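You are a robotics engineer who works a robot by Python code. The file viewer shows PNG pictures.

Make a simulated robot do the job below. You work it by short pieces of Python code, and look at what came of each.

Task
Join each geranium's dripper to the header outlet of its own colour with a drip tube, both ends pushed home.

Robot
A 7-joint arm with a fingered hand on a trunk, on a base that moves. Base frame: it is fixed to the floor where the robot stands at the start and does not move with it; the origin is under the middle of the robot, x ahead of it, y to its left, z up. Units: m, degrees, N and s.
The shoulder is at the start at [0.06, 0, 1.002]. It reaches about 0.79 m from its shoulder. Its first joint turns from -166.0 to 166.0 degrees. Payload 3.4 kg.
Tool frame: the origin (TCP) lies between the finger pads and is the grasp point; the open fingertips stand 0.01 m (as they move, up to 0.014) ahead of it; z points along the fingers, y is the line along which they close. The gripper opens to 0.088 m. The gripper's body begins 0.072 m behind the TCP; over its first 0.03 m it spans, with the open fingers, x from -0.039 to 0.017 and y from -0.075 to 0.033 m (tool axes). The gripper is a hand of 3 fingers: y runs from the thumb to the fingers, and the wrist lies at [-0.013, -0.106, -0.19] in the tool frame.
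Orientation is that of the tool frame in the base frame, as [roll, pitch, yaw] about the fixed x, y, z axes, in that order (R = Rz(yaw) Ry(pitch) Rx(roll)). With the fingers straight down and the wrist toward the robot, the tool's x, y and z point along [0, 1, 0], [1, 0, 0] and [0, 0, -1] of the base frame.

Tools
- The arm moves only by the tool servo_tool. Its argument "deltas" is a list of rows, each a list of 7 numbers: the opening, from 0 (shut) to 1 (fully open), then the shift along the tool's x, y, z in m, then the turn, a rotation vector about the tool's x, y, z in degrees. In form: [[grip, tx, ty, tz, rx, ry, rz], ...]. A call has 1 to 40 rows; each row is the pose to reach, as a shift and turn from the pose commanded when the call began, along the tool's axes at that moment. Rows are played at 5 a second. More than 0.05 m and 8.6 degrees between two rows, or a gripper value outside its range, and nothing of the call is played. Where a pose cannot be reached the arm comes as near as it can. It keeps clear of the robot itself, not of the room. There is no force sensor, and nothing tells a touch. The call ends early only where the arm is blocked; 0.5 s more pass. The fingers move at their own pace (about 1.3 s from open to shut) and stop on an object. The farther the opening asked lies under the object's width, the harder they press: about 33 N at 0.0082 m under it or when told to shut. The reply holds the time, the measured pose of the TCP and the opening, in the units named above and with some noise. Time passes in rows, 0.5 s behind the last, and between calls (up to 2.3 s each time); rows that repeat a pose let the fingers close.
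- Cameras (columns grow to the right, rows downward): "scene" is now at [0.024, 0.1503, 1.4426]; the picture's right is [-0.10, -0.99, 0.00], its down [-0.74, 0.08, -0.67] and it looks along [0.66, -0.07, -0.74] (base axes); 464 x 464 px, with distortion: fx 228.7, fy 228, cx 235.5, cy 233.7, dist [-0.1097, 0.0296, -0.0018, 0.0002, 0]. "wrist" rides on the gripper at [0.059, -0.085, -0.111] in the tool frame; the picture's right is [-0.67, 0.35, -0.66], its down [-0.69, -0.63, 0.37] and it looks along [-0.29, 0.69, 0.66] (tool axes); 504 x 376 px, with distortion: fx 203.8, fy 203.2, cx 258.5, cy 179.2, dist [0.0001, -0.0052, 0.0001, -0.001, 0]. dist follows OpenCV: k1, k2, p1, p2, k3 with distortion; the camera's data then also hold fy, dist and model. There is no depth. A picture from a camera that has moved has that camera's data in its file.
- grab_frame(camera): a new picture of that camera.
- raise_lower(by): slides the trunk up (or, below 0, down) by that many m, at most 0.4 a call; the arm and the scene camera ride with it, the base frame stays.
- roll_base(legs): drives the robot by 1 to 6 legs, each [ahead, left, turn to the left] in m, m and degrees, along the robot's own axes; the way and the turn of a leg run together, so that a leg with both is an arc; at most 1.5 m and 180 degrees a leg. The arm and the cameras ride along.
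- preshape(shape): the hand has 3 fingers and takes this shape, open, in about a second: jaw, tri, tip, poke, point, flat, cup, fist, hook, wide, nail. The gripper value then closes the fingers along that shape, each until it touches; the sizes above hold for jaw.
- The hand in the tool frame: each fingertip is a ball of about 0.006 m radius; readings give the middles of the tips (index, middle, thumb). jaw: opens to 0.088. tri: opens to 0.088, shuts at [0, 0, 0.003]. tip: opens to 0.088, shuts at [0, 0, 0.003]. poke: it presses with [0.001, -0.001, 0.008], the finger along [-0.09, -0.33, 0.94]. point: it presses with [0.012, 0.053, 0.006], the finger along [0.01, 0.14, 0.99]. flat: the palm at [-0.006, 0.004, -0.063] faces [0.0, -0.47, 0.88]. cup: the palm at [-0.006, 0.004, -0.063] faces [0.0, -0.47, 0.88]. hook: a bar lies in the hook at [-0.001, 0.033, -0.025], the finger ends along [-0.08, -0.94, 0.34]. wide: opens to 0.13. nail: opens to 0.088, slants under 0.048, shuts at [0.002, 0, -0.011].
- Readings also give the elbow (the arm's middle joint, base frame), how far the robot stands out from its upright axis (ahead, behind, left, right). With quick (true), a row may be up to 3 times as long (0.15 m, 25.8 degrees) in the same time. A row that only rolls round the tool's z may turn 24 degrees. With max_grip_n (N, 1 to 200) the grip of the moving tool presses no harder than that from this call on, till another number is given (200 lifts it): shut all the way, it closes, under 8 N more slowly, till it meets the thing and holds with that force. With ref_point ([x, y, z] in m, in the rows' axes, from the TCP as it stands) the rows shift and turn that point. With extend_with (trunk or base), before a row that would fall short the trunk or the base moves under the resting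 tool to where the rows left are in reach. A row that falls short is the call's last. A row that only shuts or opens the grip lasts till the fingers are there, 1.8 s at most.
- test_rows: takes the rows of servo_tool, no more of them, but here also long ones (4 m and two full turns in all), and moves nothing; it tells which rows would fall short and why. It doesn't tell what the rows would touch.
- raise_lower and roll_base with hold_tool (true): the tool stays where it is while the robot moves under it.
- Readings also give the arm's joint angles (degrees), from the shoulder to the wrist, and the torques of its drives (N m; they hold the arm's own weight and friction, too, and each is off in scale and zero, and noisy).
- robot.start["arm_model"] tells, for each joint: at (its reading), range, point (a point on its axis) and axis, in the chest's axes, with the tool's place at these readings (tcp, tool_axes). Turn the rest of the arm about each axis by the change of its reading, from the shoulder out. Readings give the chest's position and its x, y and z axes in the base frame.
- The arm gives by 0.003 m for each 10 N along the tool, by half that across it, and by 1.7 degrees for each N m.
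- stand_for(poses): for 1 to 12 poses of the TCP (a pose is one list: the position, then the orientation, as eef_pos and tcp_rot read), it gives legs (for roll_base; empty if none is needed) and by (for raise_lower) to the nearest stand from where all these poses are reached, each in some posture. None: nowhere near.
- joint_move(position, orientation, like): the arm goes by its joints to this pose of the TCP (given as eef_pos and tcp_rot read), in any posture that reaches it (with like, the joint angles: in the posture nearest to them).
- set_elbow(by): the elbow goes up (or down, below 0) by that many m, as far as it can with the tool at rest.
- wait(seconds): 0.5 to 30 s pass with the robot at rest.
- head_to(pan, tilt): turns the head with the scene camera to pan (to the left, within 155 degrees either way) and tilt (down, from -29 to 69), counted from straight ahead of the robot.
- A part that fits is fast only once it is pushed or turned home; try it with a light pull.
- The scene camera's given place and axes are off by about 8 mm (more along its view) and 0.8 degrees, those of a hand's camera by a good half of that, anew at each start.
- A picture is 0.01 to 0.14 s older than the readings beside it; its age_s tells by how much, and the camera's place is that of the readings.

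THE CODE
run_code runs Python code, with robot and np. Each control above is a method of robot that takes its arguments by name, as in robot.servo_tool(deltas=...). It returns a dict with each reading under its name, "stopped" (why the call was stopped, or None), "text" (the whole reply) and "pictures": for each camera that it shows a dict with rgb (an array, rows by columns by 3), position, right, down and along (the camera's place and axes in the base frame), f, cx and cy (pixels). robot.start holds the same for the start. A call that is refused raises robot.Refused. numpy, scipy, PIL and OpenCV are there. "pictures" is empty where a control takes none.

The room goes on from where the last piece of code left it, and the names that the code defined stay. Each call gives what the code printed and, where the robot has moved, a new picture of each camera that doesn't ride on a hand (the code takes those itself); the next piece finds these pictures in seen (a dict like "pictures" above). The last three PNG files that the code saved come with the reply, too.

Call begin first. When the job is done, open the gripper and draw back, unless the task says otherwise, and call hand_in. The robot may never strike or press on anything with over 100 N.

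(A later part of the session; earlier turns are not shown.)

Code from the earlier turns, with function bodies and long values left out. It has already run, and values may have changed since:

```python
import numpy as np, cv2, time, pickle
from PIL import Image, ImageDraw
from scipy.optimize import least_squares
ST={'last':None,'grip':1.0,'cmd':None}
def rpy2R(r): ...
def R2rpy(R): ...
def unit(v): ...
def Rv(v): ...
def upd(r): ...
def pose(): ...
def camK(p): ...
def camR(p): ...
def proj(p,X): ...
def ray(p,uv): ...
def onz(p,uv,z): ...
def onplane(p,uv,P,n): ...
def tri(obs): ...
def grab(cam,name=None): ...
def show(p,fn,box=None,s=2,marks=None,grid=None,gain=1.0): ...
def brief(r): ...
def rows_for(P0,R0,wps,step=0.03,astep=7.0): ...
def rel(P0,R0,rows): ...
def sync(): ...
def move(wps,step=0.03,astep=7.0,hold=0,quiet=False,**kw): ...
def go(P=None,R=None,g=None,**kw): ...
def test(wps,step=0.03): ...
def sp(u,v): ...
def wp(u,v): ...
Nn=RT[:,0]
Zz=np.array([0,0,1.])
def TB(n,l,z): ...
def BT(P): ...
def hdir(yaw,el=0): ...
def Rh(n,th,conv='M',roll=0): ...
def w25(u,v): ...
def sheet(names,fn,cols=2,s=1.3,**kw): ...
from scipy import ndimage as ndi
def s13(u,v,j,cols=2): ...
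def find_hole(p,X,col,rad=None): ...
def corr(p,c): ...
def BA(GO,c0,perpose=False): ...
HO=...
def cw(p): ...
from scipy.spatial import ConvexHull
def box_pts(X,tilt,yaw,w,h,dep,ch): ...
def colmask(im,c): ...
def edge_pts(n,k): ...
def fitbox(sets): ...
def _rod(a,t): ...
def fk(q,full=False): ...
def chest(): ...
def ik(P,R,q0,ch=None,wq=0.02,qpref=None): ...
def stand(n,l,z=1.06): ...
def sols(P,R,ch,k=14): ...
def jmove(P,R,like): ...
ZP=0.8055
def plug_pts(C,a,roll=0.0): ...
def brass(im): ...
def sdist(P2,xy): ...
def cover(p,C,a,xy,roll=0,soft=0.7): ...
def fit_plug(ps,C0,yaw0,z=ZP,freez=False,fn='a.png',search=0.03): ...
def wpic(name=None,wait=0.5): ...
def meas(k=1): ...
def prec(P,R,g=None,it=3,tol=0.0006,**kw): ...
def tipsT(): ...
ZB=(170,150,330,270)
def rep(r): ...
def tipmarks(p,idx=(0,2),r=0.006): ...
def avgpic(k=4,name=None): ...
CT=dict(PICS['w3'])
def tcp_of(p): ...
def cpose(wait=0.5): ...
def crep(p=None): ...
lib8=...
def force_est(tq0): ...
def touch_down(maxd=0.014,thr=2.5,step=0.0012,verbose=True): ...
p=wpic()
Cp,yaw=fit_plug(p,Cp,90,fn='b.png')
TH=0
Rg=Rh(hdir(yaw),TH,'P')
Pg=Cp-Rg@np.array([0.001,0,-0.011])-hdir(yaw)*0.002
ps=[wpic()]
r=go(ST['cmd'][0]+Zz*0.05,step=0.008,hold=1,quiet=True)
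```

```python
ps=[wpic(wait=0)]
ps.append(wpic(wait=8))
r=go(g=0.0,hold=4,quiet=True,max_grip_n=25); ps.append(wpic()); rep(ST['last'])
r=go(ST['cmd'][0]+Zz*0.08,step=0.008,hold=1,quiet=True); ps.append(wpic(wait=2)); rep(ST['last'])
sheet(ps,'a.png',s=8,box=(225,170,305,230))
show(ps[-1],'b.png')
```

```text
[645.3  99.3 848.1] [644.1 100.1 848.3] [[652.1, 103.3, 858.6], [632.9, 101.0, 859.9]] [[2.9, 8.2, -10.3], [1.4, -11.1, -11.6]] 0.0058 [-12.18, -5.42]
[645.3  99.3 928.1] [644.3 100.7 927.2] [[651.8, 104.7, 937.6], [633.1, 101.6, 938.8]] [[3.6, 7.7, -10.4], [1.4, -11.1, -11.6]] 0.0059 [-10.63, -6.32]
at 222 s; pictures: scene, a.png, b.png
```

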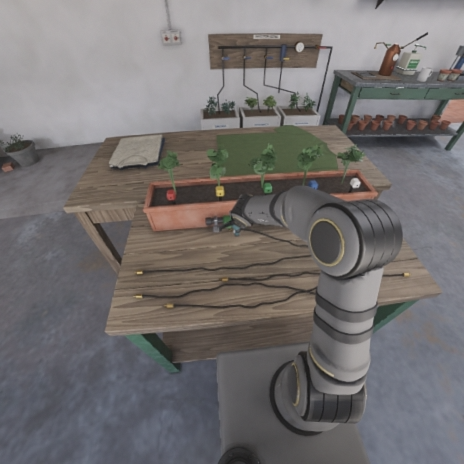

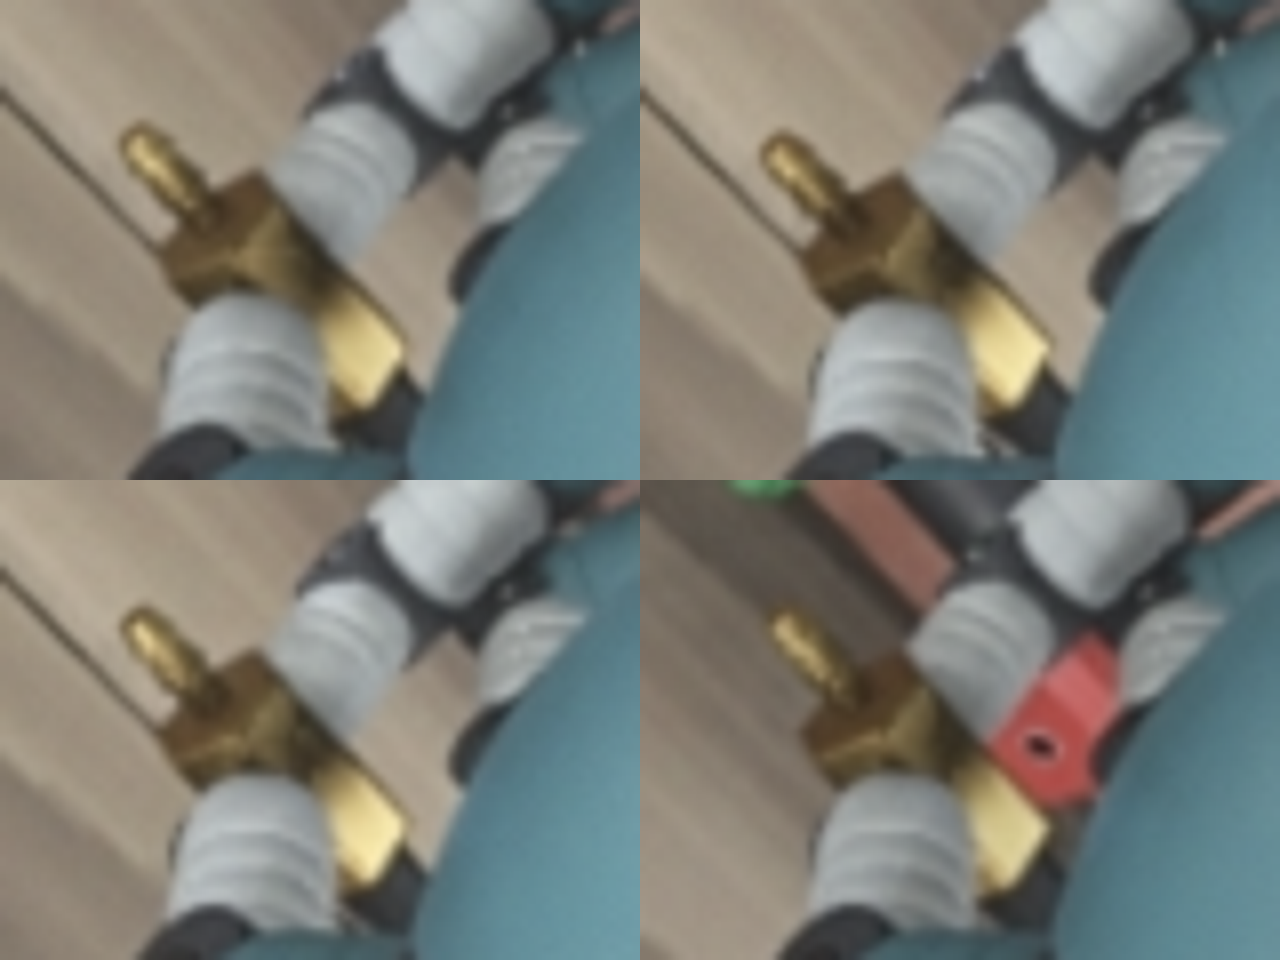

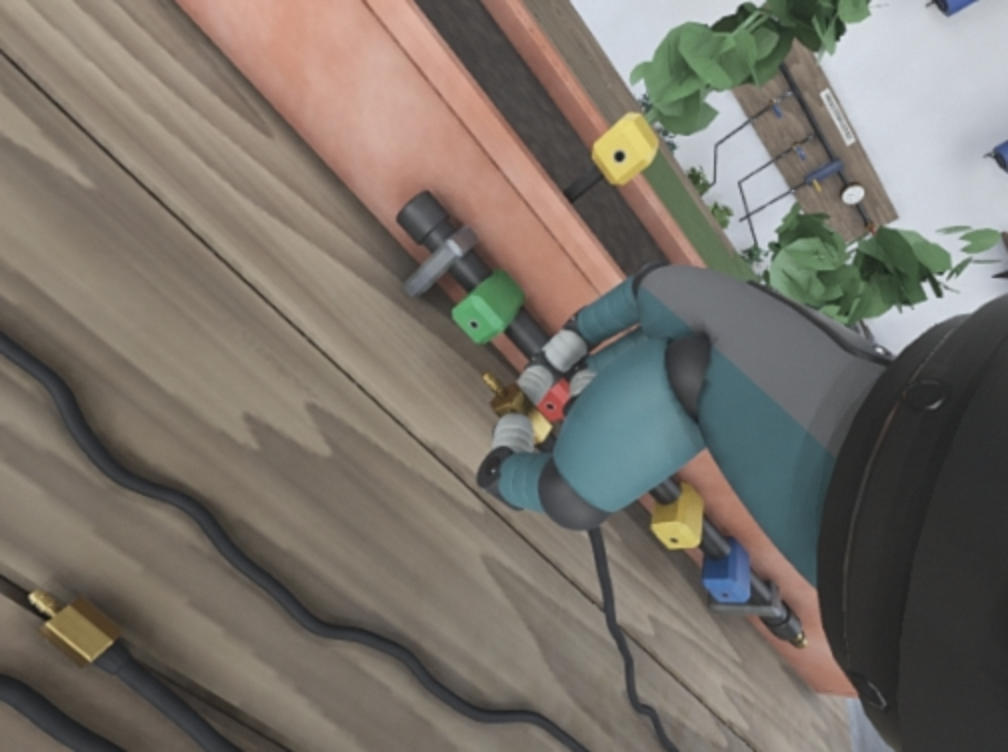

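```python
lib9=r'''
def held_model(x,th):
    """x: body centre (mm; plug-nominal axes nose,left,up about TCP), yaw left, pitch up, roll -> tool-frame pts"""
    Rp=Rh([1,0,0],th,'P')
    a=np.array([np.cos(np.radians(x[3]))*np.cos(np.radians(x[4])),np.sin(np.radians(x[3]))*np.cos(np.radians(x[4])),np.sin(np.radians(x[4]))])
    C=np.array(x[:3])/1000
    l=unit(np.cross(Zz,a)); u=np.cross(a,l)
    an=np.radians(np.arange(6)*60+x[5]); ring=np.outer(np.cos(an),l)+np.outer(np.sin(an),u)
    body=np.r_[C-a*0.010+ring*0.0066,C+a*0.010+ring*0.0066]
    an=np.radians(np.arange(8)*45); ring=np.outer(np.cos(an),l)+np.outer(np.sin(an),u)
    nose=np.r_[C+a*0.010+ring*0.0017,C+a*0.0198+ring*0.0019,C+a*0.0212+ring*0.001]
    return body@Rp,nose@Rp,C@Rp,a@Rp
def draw_held(p,x,th,fn,box=None,s=14,gain=1.4,extra=None):
    b,n,C,a=held_model(x,th)
    if box is None:
        u,v=proj(CT,C+a*0.005)[0]; box=(int(u)-34,int(v)-32,int(u)+34,int(v)+32)
    I=show(p,None,box=box,s=s,gain=gain,grid=5,marks=extra); d=ImageDraw.Draw(I)
    f=lambda q:((q[0]-box[0]+.5)*s,(q[1]-box[1]+.5)*s)
    B=proj(CT,b)
    for i in range(6):
        j=(i+1)%6; d.line([f(B[i]),f(B[i+6])],fill=(255,0,255)); d.line([f(B[i+6]),f(B[j+6])],fill=(0,255,0)); d.line([f(B[i]),f(B[j])],fill=(255,0,255))
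    Nn_=proj(CT,n); h=ConvexHull(Nn_).vertices
    d.line([f(Nn_[i]) for i in list(h)+[h[0]]],fill=(255,0,0))
    if fn: I.save(fn)
    return I
def fit_held(p,x0,th,ysig=1.0,y0=0.0,fn='a.png',rolls=(0,20,40),psig=30):
    im=p['rgb']; f=im.astype(float); B=brass(im)
    okc=(f[...,1]>0.62*f[...,0])&(f[...,1]<1.05*f[...,0])
    b,n,C,a=held_model(x0,th); uv=proj(CT,C+a*0.005)[0]
    yy,xx=np.mgrid[:B.shape[0],:B.shape[1]]
    m=np.hypot(xx-uv[0],yy-uv[1])<34
    finger=(B<0.06)&(f[...,0]<f[...,1]*1.06)
    finger=ndi.binary_dilation(finger,iterations=1)
    t=np.where(okc,np.clip((B-0.20)/0.16,0,1),0)
    m&=~finger
    xy=np.c_[xx[m],yy[m]].astype(float); t=t[m]
    def res(x,soft):
        b,n,C,a=held_model(x,th); d=np.minimum(sdist(proj(CT,b),xy),sdist(proj(CT,n),xy))
        return np.r_[1/(1+np.exp(np.clip(d/soft*2,-30,30)))-t,(x[1]-y0)/ysig,(x[4]-x0[4])/psig]
    best=None
    for ro in rolls:
        x=np.array(x0,float); x[5]=ro
        for soft in (1.5,0.6): s=least_squares(res,x,args=(soft,),x_scale=[1,1,1,3,3,10],max_nfev=30); x=s.x
        if best is None or s.cost<best.cost: best=s
    x=best.x; print('held',np.round(x,1),'cost',round(best.cost,1))
    if fn: draw_held(p,x,th,fn)
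    return x
'''
open('lib9.py','w').write(lib9); exec(lib9)
p=avgpic(); x=fit_held(p,[0,0,11,0,10,0],0,y0=1.0)
I=show(p,'b.png',box=(230,175,290,230),s=14,gain=1.5,grid=5)
for q in ps[:3]: fit_held(q,x,0,y0=1.0,fn=None)
```

```text
held [-0.5 -0.1  5.5  4.  19.9 45.8] cost 47.6
held [  0.    0.1   6.4   9.1  20.7 -19.6] cost 45.0
held [-1.1 -0.1  4.7 -2.1 12.4 48.3] cost 49.3
held [-0.4 -0.   5.6  6.2 20.1 40.4] cost 46.6
at 222 s; pictures: a.png, b.png
```

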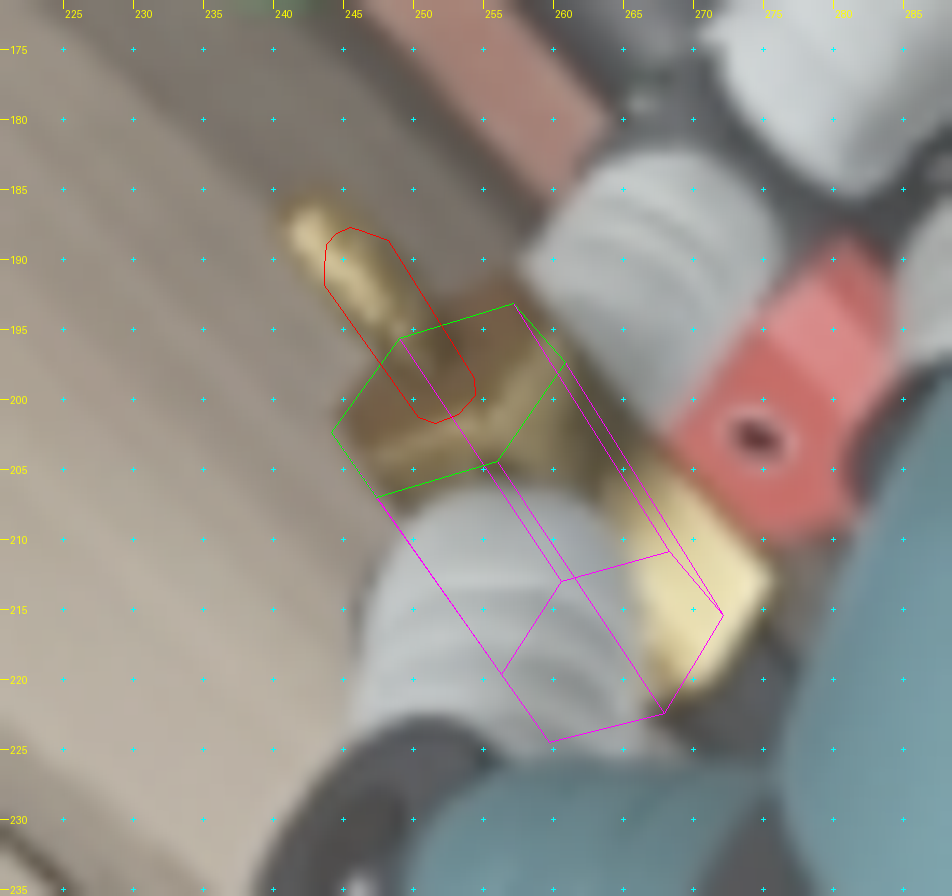

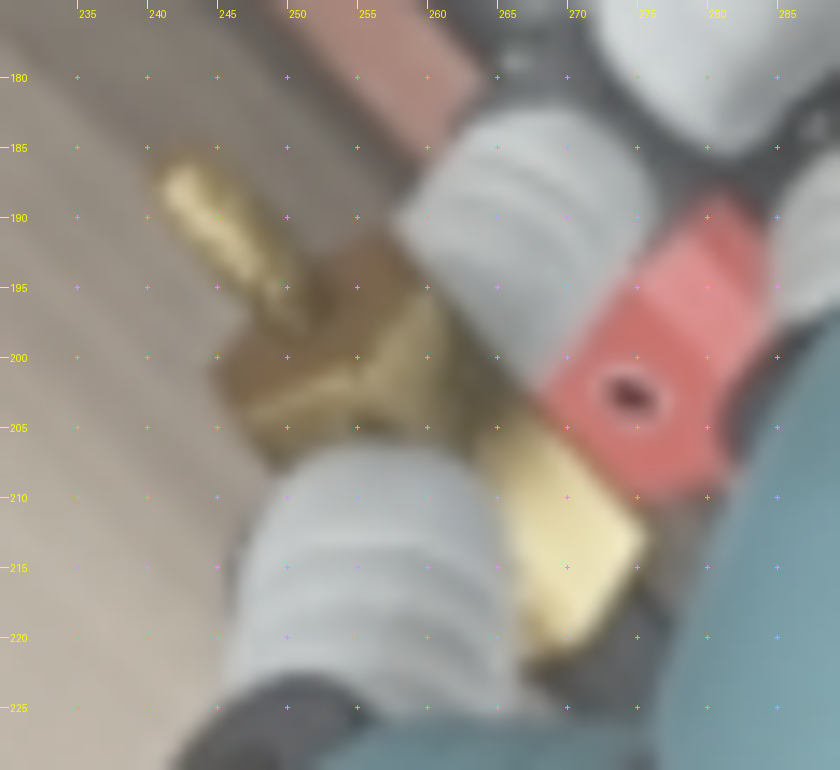

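```python
lib10=r'''
def fit_kp(p,th,tip=None,base=None,front=(),rear=(),x0=(0,0,11,0,10,0),y0=0.0,ysig=1.5,fn='a.png',psig=30,ysig_yaw=8):
    best=None
    def res(x):
        b,n,C,a=held_model(x,th); B=proj(CT,b); out=[]
        if tip is not None: out+=list((proj(CT,C+a*0.0208)[0]-tip)*1.5)
        if base is not None: out+=list(proj(CT,C+a*0.010)[0]-base)
        for q in front: e=B[6:]-q; out+=list(e[np.argmin((e**2).sum(1))])
        for q in rear: e=B[:6]-q; out+=list(e[np.argmin((e**2).sum(1))])
        return np.r_[np.array(out)/0.6,(x[1]-y0)/ysig,(x[4]-x0[4])/psig,(x[3]-x0[3])/ysig_yaw]
    for ro in (0,15,30,45):
        x=np.array(x0,float); x[5]=ro
        s=least_squares(res,x,x_scale=[1,1,1,3,3,10])
        if best is None or s.cost<best.cost: best=s
    x=best.x; sd=np.sqrt(np.diag(np.linalg.pinv(best.jac.T@best.jac)))
    print('held',np.round(x,1),'sd',np.round(sd,1),'cost',round(best.cost,1))
    if fn: draw_held(p,x,th,fn)
    return x
'''
open('lib10.py','w').write(lib10); exec(lib10)
for ys in (10,1.0):
    x=fit_kp(p,0,tip=(241.8,186.9),front=[(244.6,201),(247.2,204.3),(255.3,201.6),(259.8,194.8),(257,190.7)],rear=[(275.5,213),(270.3,221)],y0=1.5,ysig=ys)
```

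```text
held [ 1.6  1.6 10.3  2.6  9.8 43.6] sd [0.9 1.3 1.5 1.6 1.7 2.4] cost 5.1
held [ 1.6  1.5 10.2  2.6  9.8 43.6] sd [0.6 0.8 1.  1.5 1.5 2.4] cost 5.1
at 222 s; pictures: a.png
```

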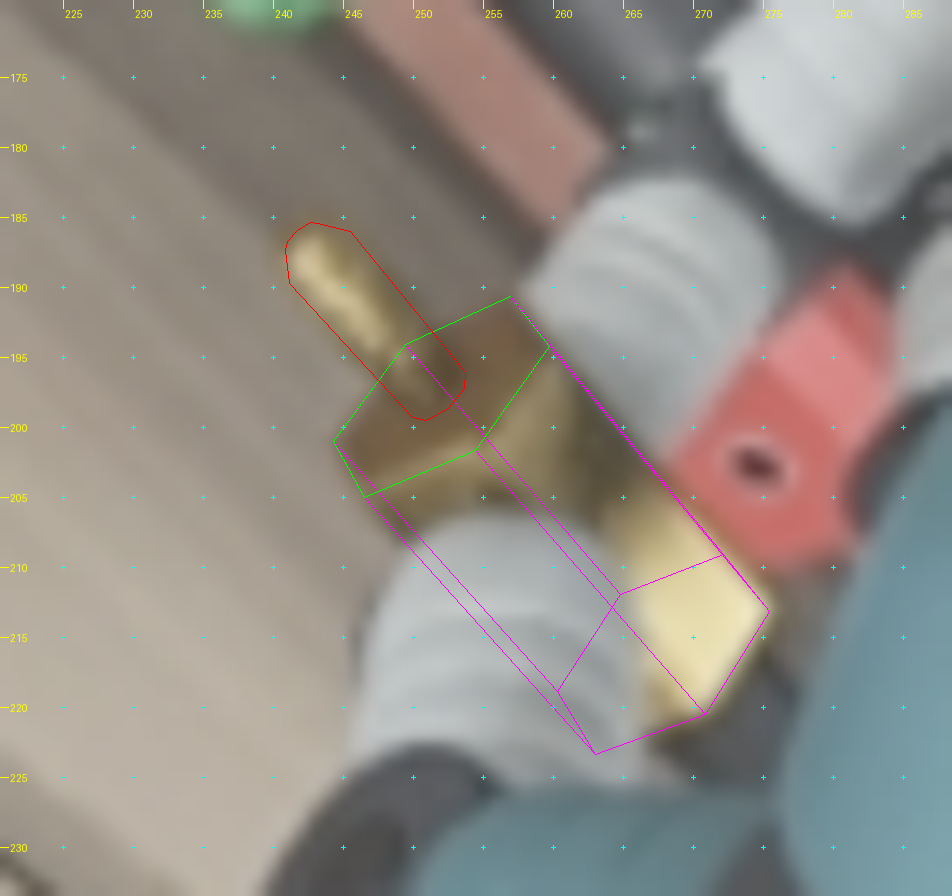

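```python
r=go(ST['cmd'][0]*[1,1,0]+Zz*0.83,step=0.015,quiet=True)
r=go(ST['cmd'][0]*[1,1,0]+Zz*0.7965,step=0.006,hold=1,quiet=True); rep(r)
r=go(g=0.27,hold=2,quiet=True)
r=go(ST['cmd'][0]+Zz*0.04,step=0.01,quiet=True)
TH=35
r=go(ST['cmd'][0]+TB(0,-0.03,0.005),Rh(hdir(92),TH,'P'),quiet=True); p=wpic(); Cp,yaw=fit_plug(p,Cp,90,fn='b.png')
Rg=Rh(hdir(yaw),TH,'P'); Pg=Cp-Rg@np.array([0.0015,-0.0005,-0.011])-hdir(yaw)*0.002
r=go(Pg+Zz*0.02,Rg,quiet=True); r=go(Pg+Zz*0.005,step=0.005,hold=1); ps=[crep()]; rep(ST['last'])
touch_down(thr=3.0,maxd=0.008,step=0.001); ps.append(crep()); rep(ST['last'])
sheet(ps,'a.png',s=4,box=ZB)
```

```text
[645.3  99.3 796.5] [645.1 100.1 797.6] [[652.5, 103.4, 809.6], [633.9, 103.5, 808.5]] [[2.9, 7.6, -12.0], [3.9, -11.0, -10.9]] 0.0059 [-11.73, -4.19]
plug [0.6421 0.1026 0.8055] yaw 90.3 cost 13.2
t 233.4 P [0.6196 0.197  0.8029] rpy [179.8, -35.0, 98.7] err mm [-1.4  0.8  2.3] deg [ 0.  -0.2  0.1] w 0.0239 q [-9.8, 46.9, -13.0, 108.6, 118.8, 39.4, -94.6]
cmd [642.6 105.7 800.6] cam-cmd [-0.6  0.   1.1] [-0.09 -0.09  0.21] read-cmd [-1.2  0.9  2.3] w 0.0239 tq [0.53, -12.57, -0.74, -4.44, 0.29, 0.53, -0.05]
[642.6 105.7 800.6] [641.4 106.6 802.9] [[659.5, 102.2, 813.1], [622.2, 102.7, 813.4]] [[2.1, 18.1, -10.9], [2.9, -19.2, -10.8]] 0.0239 [-12.57, -4.44]
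799.6 [-0.   0.1 -0. ] | 798.6 [-0.5 -0.4  0.4] | 797.6 [1.  0.2 0.6] | 796.6 [1.6 0.4 1. ] | 795.6 [ 2.8 -0.2  1.5] | 794.6 [ 1.6 -1.2  4.5] | 
cmd [642.6 105.7 794.6] cam-cmd [-0.7 -2.6  2.6] [-0.1  -0.28  0.03] read-cmd [ 0.1 -2.1  2.8] w 0.0236 tq [-0.07, -9.94, 0.06, -2.49, -0.09, 0.12, -0.09]
[642.6 105.7 794.6] [642.6 103.6 797.4] [[660.7, 99.2, 807.6], [623.4, 99.7, 807.8]] [[2.1, 18.1, -10.9], [2.9, -19.2, -10.8]] 0.0236 [-9.94, -2.49]
at 237 s; pictures: scene, b.png, a.png
```

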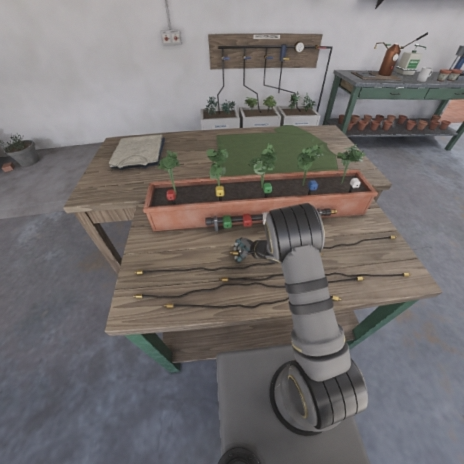

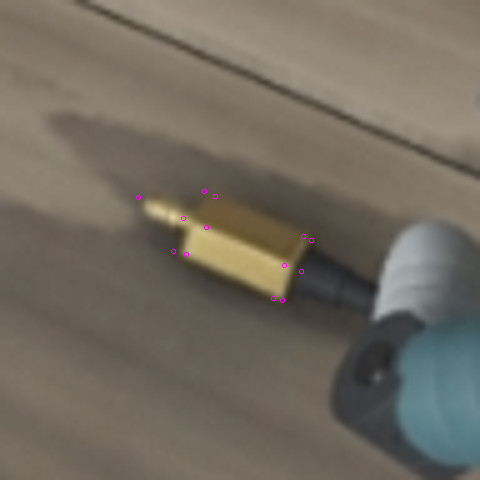

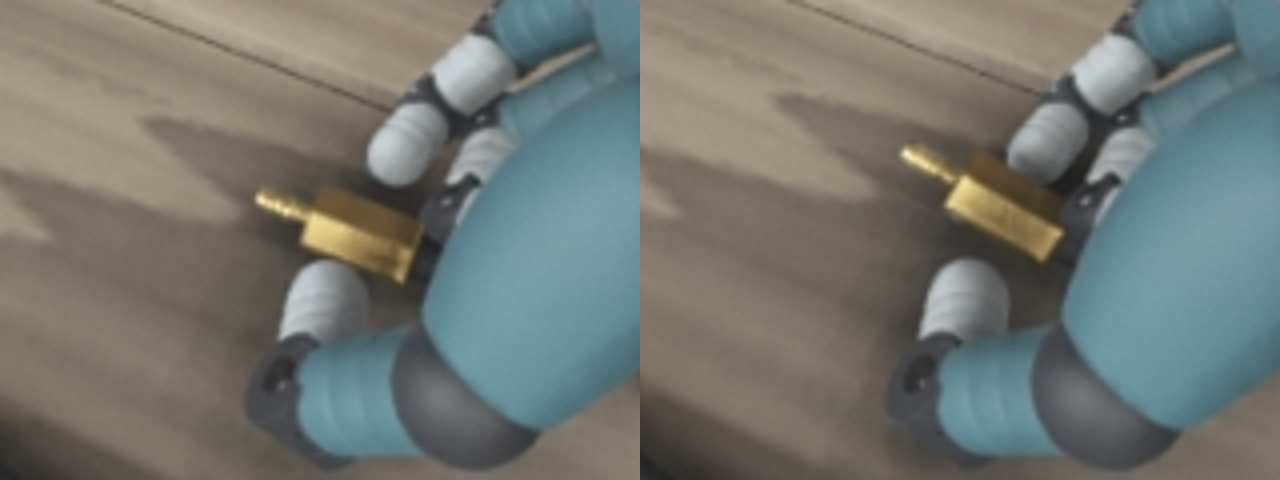

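```python
r=go(g=0.0,hold=8,quiet=True,max_grip_n=5); rep(r); ps=[wpic(wait=1.0)]; rep(ST['last'])
r=go(ST['cmd'][0]+Zz*0.004,hold=3,quiet=True); rep(r); ps.append(wpic(wait=0))
r=go(g=0.0,hold=4,quiet=True,max_grip_n=16); ps.append(wpic()); rep(ST['last'])
r=go(ST['cmd'][0]+Zz*0.04,step=0.008,hold=1,quiet=True); rep(r); ps.append(wpic(wait=0.5))
sheet(ps,'a.png',s=6,box=(205,165,315,245))
```

```text
[642.6 105.7 794.6] [643.2 106.1 796.3] [[652.6, 102.8, 805.7], [630.1, 101.1, 807.2]] [[2.6, 9.4, -9.6], [2.3, -13.1, -11.8]] 0.0084 [-11.21, -2.5]
[642.6 105.7 794.6] [643.2 106.1 796.3] [[651.8, 103.2, 806.0], [630.1, 101.1, 807.2]] [[3.1, 8.6, -9.6], [2.3, -13.1, -11.8]] 0.0083 [-11.16, -2.51]
[642.6 105.7 798.6] [642.2 105.4 799.3] [[651.2, 101.7, 809.2], [629.8, 100.3, 808.6]] [[2.6, 9.0, -10.2], [1.3, -12.4, -10.5]] 0.0079 [-13.85, -3.93]
[642.6 105.7 798.6] [642.2 105.6 799.3] [[650.4, 103.2, 808.9], [629.8, 100.8, 811.0]] [[3.5, 8.2, -9.3], [2.9, -12.4, -12.3]] 0.0072 [-13.28, -4.15]
[642.6 105.7 838.6] [643.5 105.7 839.9] [[651.6, 103.3, 849.5], [631.1, 100.9, 851.6]] [[3.5, 8.2, -9.3], [2.9, -12.4, -12.3]] 0.0071 [-13.05, -4.36]
at 246 s; pictures: scene, a.png
```

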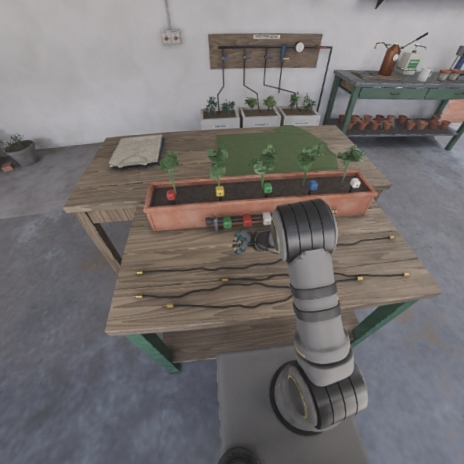

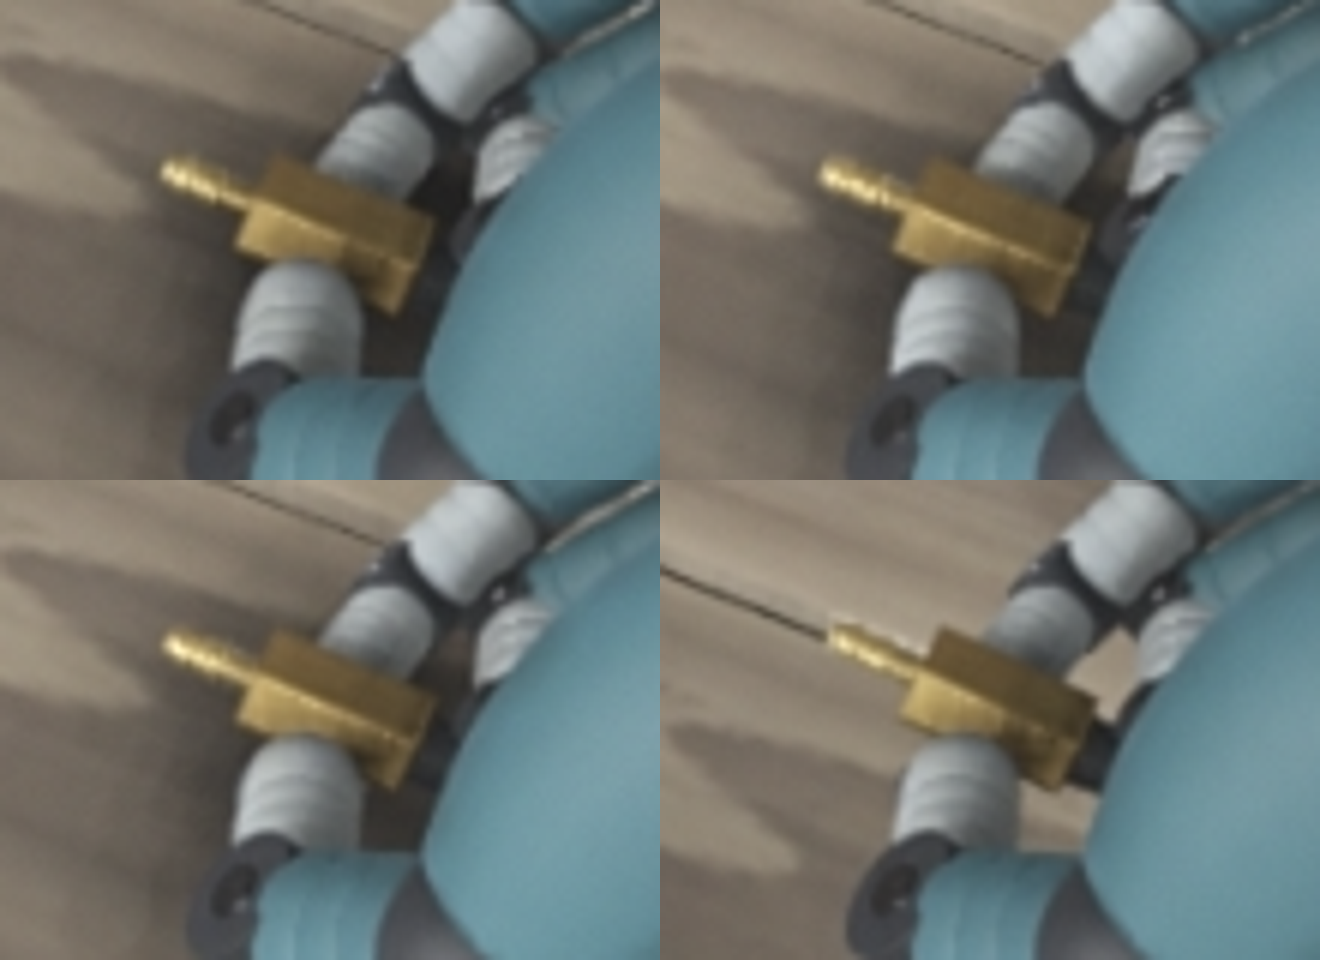

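```python
for k,l in zip(['hg','hr','hw','hy','hb'],[0.1192,0.0394,-0.0406,-0.1205,-0.2004]): HO[k]=TB(0.7458,l,0.850)
for k,l in zip(['dr','dy','dg','db','dw'],[0.319,0.139,-0.0408,-0.2210,-0.4008]): HO[k]=TB(0.7958,l,0.9697)
r=go(g=0.0,hold=2,quiet=True,max_grip_n=25)
Ri=Rh(Nn,TH,'P')
wps=[(TB(0.64,0.09,0.90),ST['cmd'][1],0),(TB(0.64,-0.03,0.93),Rh(hdir(45),TH,'P'),0),(TB(0.66,-0.2,0.90),Ri,0)]
test(wps)
r=move(wps[:2],step=0.02,astep=5); s1=grab('scene')
r=move(wps[2:],step=0.02,astep=5); p=wpic(); show(p,'a.png'); print(r['text'])
show(s1,'b.png',box=(90,140,460,350),s=3.5)
```

```text
every row is in reach
fingertips at the last pose, as now bent (base frame): [[0.679, -0.106, 0.913], [0.647, -0.107, 0.937], [0.675, -0.098, 0.912]]
t 250.9 P [0.6373 0.0616 0.9298] rpy [179.9, -35.1, 53.2] err mm [-0.4  0.  -0.2] deg [ 0.  -0.1 -0.1] w 0.0 q [-24.2, 18.4, -33.0, 126.6, 151.4, 13.5, -95.1]
t 253.2 P [ 0.6826 -0.1037  0.8994] rpy [179.8, -34.9, 8.3] err mm [ 0.8  0.1 -0.6] deg [-0.2  0.1 -0. ] w 0.0 q [-29.3, 45.1, -51.8, 108.6, 150.6, -4.7, -51.0]
t: 253.2
eef_pos: [0.6826, -0.1037, 0.8994]
tcp_rot: [179.8, -34.9, 8.3]
width: 0.0
shape: nail
fingertips: [[0.004, 0.0023, -0.0109], [-0.008, -0.0018, -0.0492], [0.0016, -0.0059, -0.0124]]
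joint angles: [-29.3, 45.1, -51.8, 108.6, 150.6, -4.7, -51.0]
joint torques: [0.22, -10.03, -5.03, -4.61, -0.17, -0.01, 0.0]
elbow: [0.3371, 0.1228, 1.227]
joints allow a turn about the tool's z of: [280.0, -50.0]
trunk travel left (down, up): [-0.534, 0.056]
robot x, y, heading: [0.098, 0.0141, 8.1]
stands out: [0.565, 0.273, 0.266, 0.265]
chest position: [0.1024, 0.0146, 1.0594]
chest axes: [[0.9902, 0.1395, 0.0001], [-0.1395, 0.9902, -0.0006], [-0.0002, 0.0006, 1.0]]
head pan, tilt: [-5.8, 48.1]
at 254 s; pictures: scene, a.png, b.png
```

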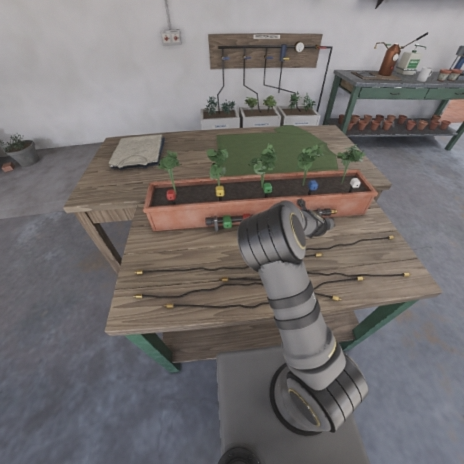

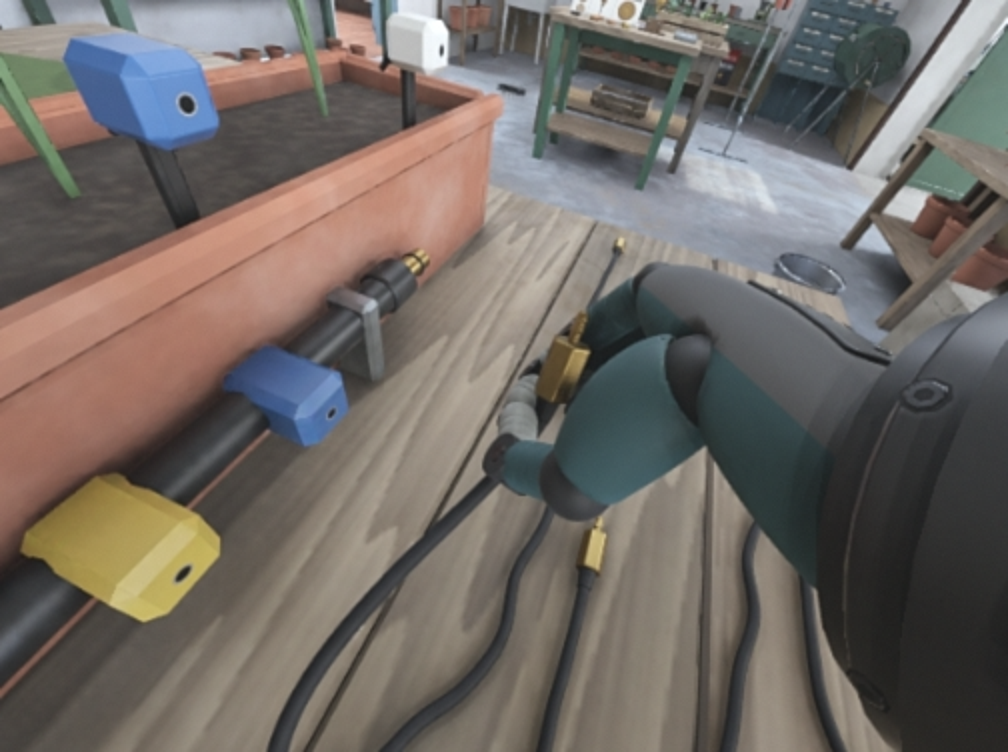

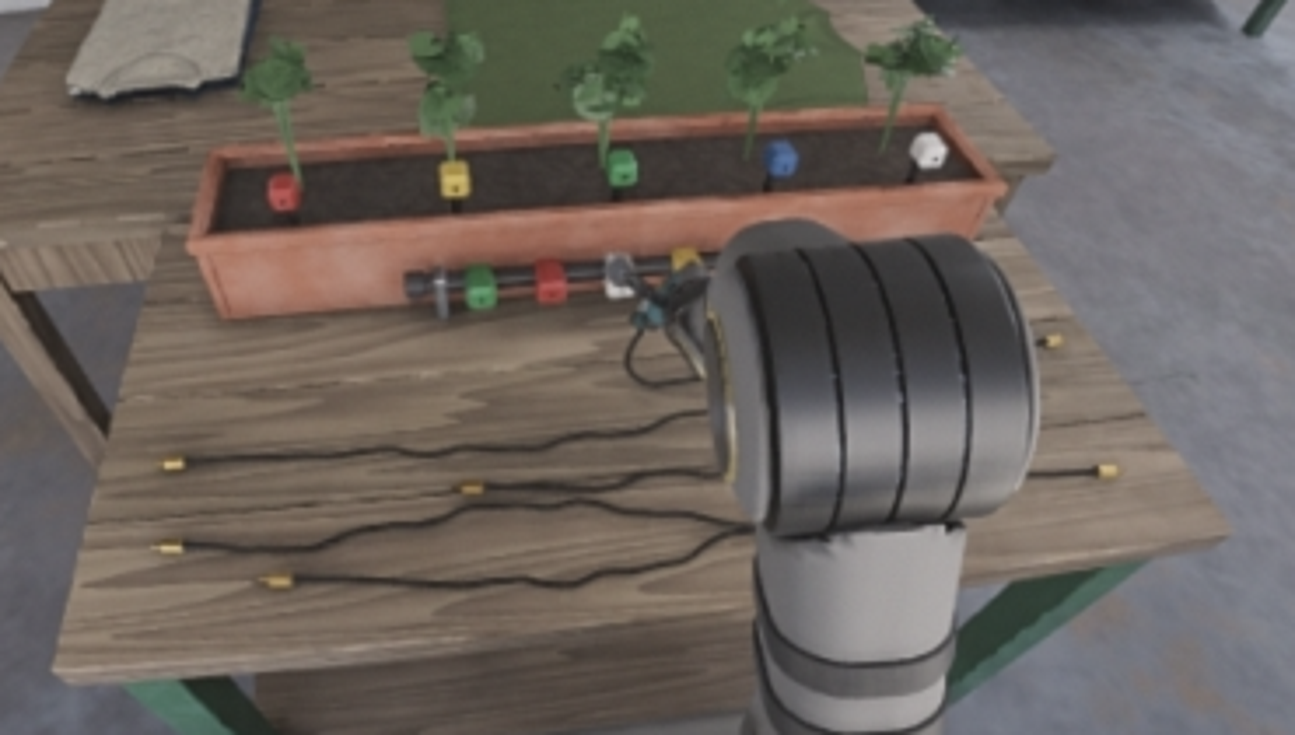

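```python
r=move([(TB(0.64,-0.03,0.93),Rh(hdir(45),TH,'P'),0),(TB(0.64,0.09,0.88),Rh(hdir(90),20,'P'),0)],step=0.02,astep=5); ps=[wpic()]
r=go(TB(0.645,0.10,0.815),step=0.01); ps.append(wpic())
sheet(ps,'a.png',s=2.6,box=(130,100,390,340))
```

```text
t 258.1 P [0.6199 0.1814 0.8802] rpy [-179.8, -19.8, 98.1] err mm [-0.7  1.   0.2] deg [-0.2  0.2 -0. ] w 0.0 q [-46.7, 39.8, -51.3, 113.7, 104.1, 37.1, -70.0]
t 260.6 P [0.6241 0.1912 0.815 ] rpy [-180.0, -19.9, 98.1] err mm [-0.   0.2  0. ] deg [-0.1 -0.  -0.1] w 0.0 q [-42.7, 51.1, -44.8, 110.5, 119.6, 38.6, -80.3]
at 261 s; pictures: scene, a.png
```

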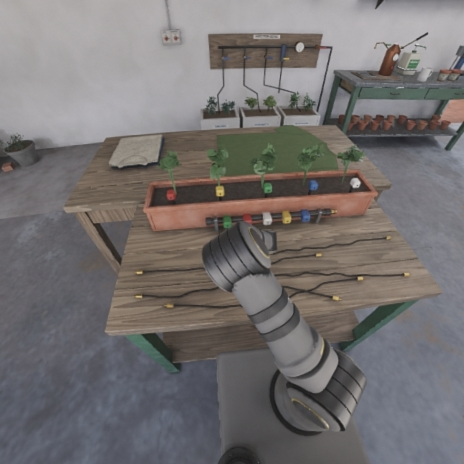

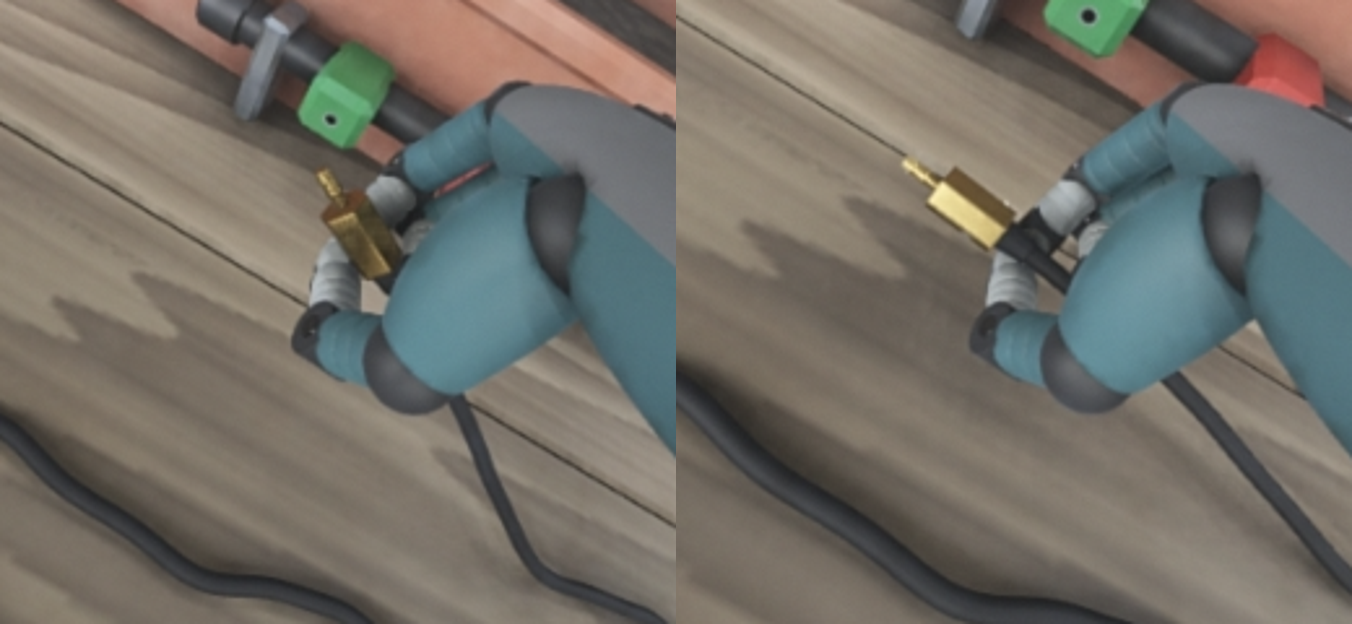

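```python
r=go(TB(0.645,0.10,0.799),step=0.005,quiet=True)
r=go(g=0.36,hold=3,quiet=True); p=wpic()
r=go(ST['cmd'][0]+Zz*0.04,step=0.008,quiet=True); p2=wpic()
sheet([p,p2],'a.png',s=2.6,box=(130,100,390,340))
x=fit_kp(p,35,tip=(231.8,193),front=[(250.5,190.5),(246.3,199),(243.5,205)],rear=[(277.2,200.5),(274,209.5),(270.8,217.2)],y0=2,ysig=3,fn=None,x0=(-2,2,11,0,0,0))
x=fit_kp(p,35,tip=(233,189.4),front=[(251.5,188.7),(247.5,197),(244,204.2)],rear=[(277.5,201.7),(274.3,210.5),(270.8,216.5)],y0=2,ysig=3,fn=None,x0=(-2,2,11,0,0,0))
```

```text
held [-4.2  2.4 14.4  4.6  4.2 46.4] sd [0.2 1.  1.2 1.4 1.8 2.2] cost 3.6
held [-4.6  4.1 17.2  0.   6.5 49.6] sd [0.2 0.9 1.2 1.5 1.9 2.2] cost 2.2
at 267 s; pictures: scene, a.png
```

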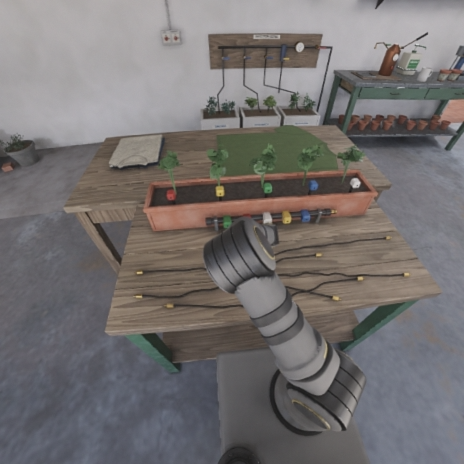

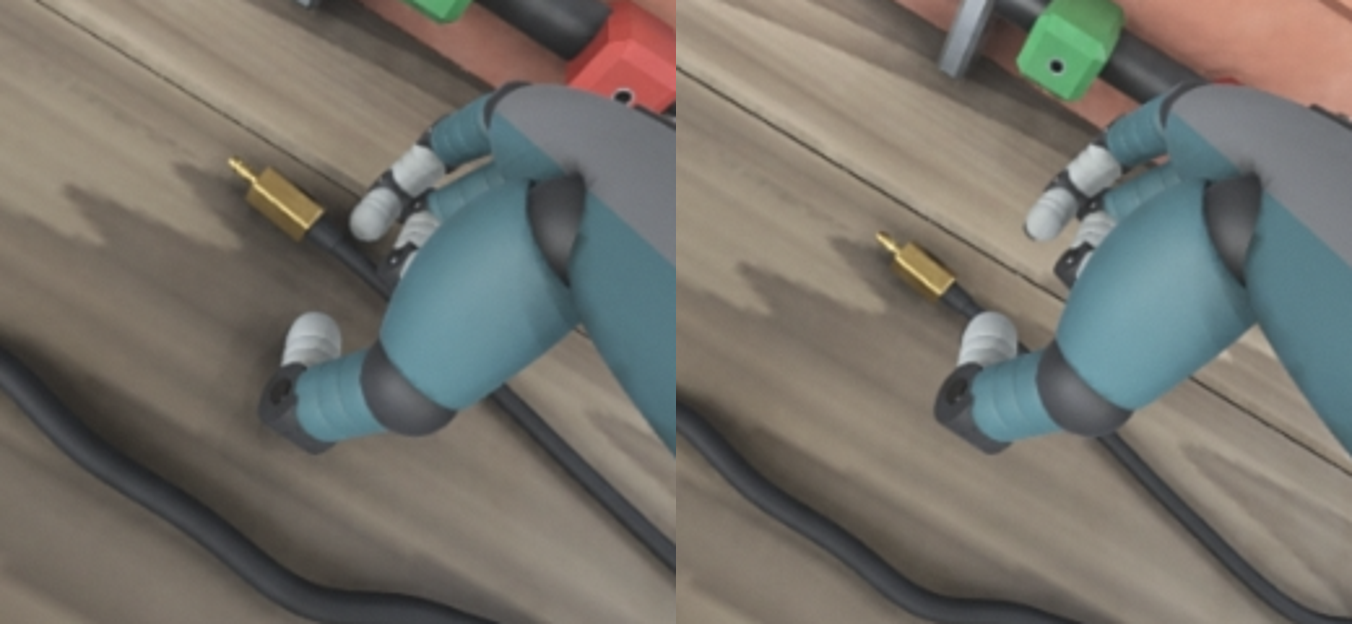

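```python
TH=25
r=go(ST['cmd'][0]+TB(0,-0.01,0.0),Rh(hdir(90),TH,'P'),0.27,quiet=True); p=wpic(); Cp,yaw=fit_plug(p,TB(0.648,0.125,ZP),90,fn='b.png',search=0.04)
def pinch_pose(Cp,yaw,th,conv='P',back=0.002):
    Rg=Rh(hdir(yaw),th,conv); return Cp-Rg@np.array([0.002,-0.001,-0.011])-hdir(yaw)*back,Rg
Pg,Rg=pinch_pose(Cp,yaw,TH)
r=go(Pg+Zz*0.02,Rg,quiet=True); r=go(Pg+Zz*0.005,step=0.005,hold=1,quiet=True); ps=[crep()]; rep(ST['last']); tq0=ST['last']['joint torques']
r=go(Pg+Zz*0.0005,step=0.002,hold=1,quiet=True); ps.append(crep()); rep(ST['last']); print(force_est(tq0))
r=go(g=0.0,hold=8,quiet=True,max_grip_n=5); ps.append(wpic(wait=1.0)); rep(ST['last'])
r=go(ST['cmd'][0]+Zz*0.006,hold=3,quiet=True); rep(r); ps.append(avgpic())
sheet(ps,'a.png',s=6,box=(205,165,315,245)); show(ps[-1],'c.png',box=(225,175,285,230),s=14,gain=1.4,grid=5)
```

```text
plug [0.6592 0.1219 0.8055] yaw 79.5 cost 8.9
cmd [660.4 122.6 799.7] cam-cmd [-1.4 -1.3 -0.8] [-0.24  0.09  0.01] read-cmd [-0.4 -0.6  0.1] w 0.0239 tq [0.6, -11.84, -4.32, -3.47, 0.36, 0.33, -0.05]
[660.4 122.6 799.7] [659.9 121.9 799.8] [[676.4, 115.9, 811.3], [641.4, 122.0, 812.1]] [[2.2, 17.3, -11.7], [2.2, -18.2, -12.5]] 0.0239 [-11.84, -3.47]
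cmd [660.4 122.6 795.2] cam-cmd [-1.5  0.4  0.6] [-0.29  0.11 -0.05] read-cmd [-0.4 -0.3  1.2] w 0.0239 tq [0.8, -11.36, -4.24, -3.39, 0.3, 0.28, -0.07]
[660.4 122.6 795.2] [660.  122.2 796.4] [[676.5, 116.2, 807.9], [641.5, 122.3, 808.7]] [[2.2, 17.3, -11.7], [2.2, -18.2, -12.5]] 0.0239 [-11.36, -3.39]
[-0.6221  0.0656  1.2179]
[660.4 122.6 795.2] [660.  122.1 796.3] [[667.3, 119.6, 806.9], [646.8, 121.6, 807.7]] [[3.4, 7.7, -10.1], [2.2, -12.9, -11.6]] 0.0067 [-12.21, -3.21]
[660.4 122.6 801.2] [659.8 123.  800.8] [[667.1, 120.4, 811.4], [646.6, 122.5, 812.2]] [[3.4, 7.7, -10.1], [2.2, -12.9, -11.6]] 0.0066 [-12.83, -3.99]
at 276 s; pictures: scene, b.png, a.png, c.png
```

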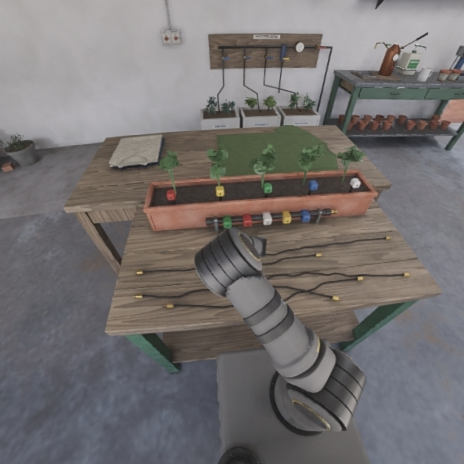

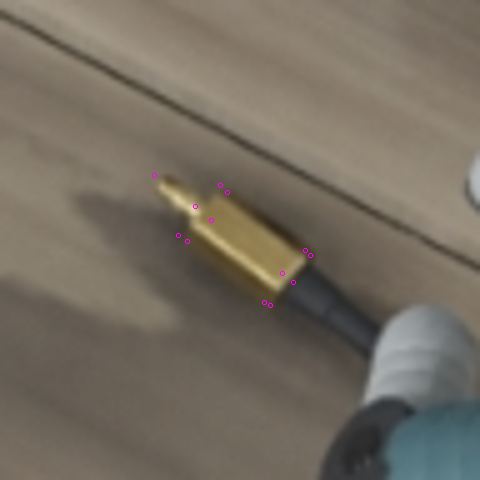

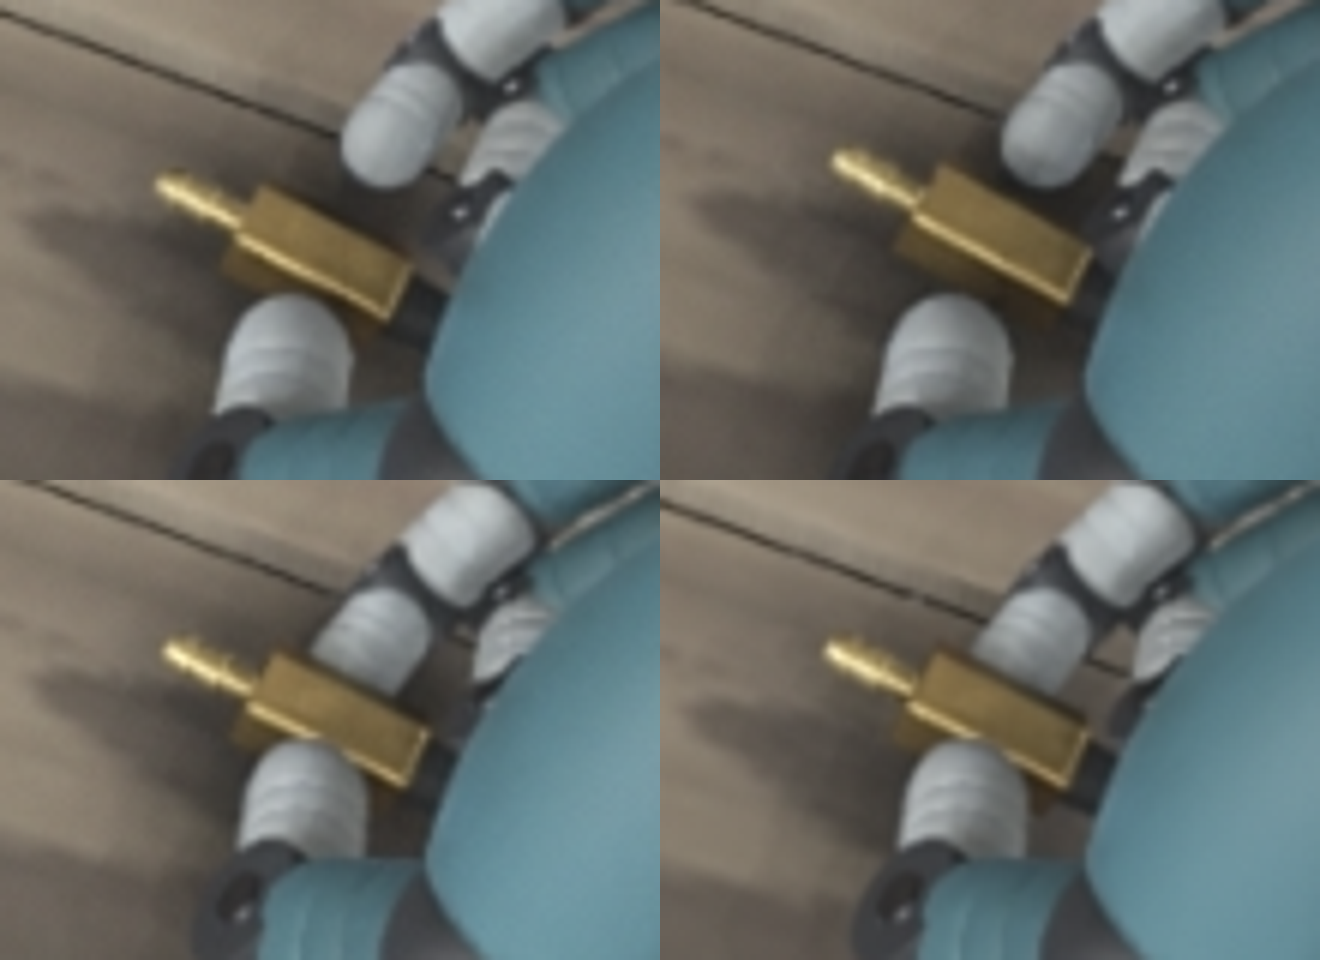

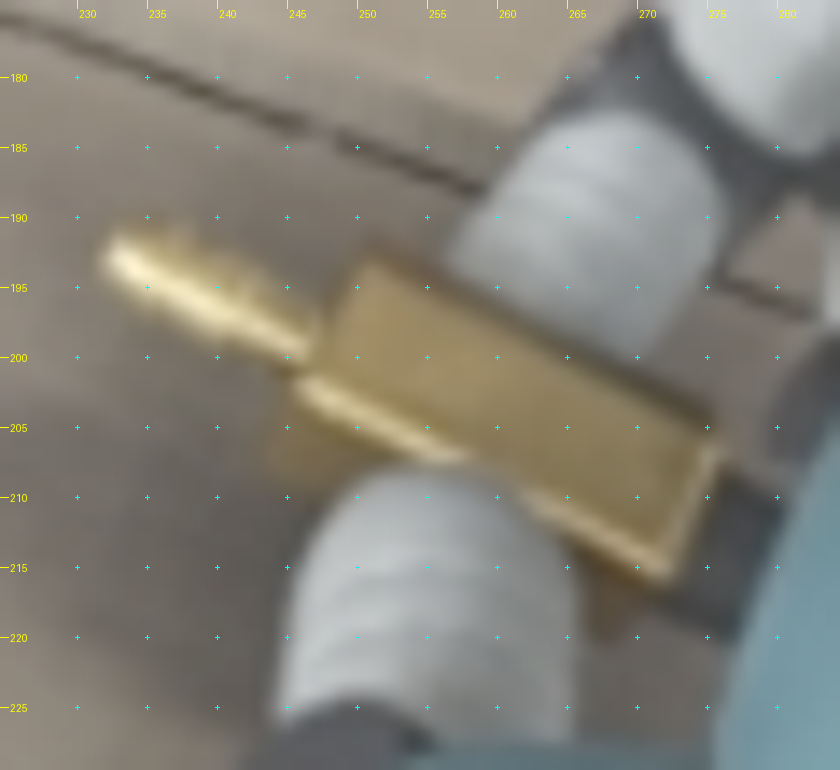

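```python
x=fit_kp(ps[-1],TH,tip=(232.4,192.4),front=[(250.3,193.2),(245.7,201.6),(243.3,207.8)],rear=[(275.7,205.8),(272.2,215.6),(268.3,220.8)],y0=2,ysig=3,fn='a.png',x0=(-2,2,11,0,0,0))
Rp=Rh([1,0,0],TH,'P'); print([np.round(Rp@np.array(t)*1000,1) for t in ST['last']['fingertips']])
r=go(g=0.0,hold=4,quiet=True,max_grip_n=12); ps=[wpic()]; rep(ST['last'])
r=go(ST['cmd'][0]+Zz*0.06,step=0.008,hold=1,quiet=True); ps.append(wpic(wait=2)); rep(ST['last'])
sheet(ps,'b.png',s=6,box=(205,165,315,245))
```

```text
held [-2.1  2.7 11.8  1.8  2.  42.5] sd [0.2 0.9 1.2 1.5 2.  2.8] cost 3.7
[array([-1.2, -7.7, 10.6]), array([-26.2,   3.4,  40.4]), array([-2.9, 12.9, 11.4])]
[660.4 122.6 801.2] [659.9 122.9 800.8] [[667.9, 122.3, 812.2], [647.6, 121.9, 813.2]] [[5.6, 8.0, -10.0], [2.2, -11.9, -12.6]] 0.0062 [-12.25, -3.5]
[660.4 122.6 861.2] [660.1 121.9 862. ] [[668.2, 121.3, 873.4], [647.8, 122.4, 874.1]] [[5.6, 8.0, -10.0], [3.5, -12.2, -11.7]] 0.0055 [-11.28, -4.69]
at 282 s; pictures: scene, a.png, b.png
```

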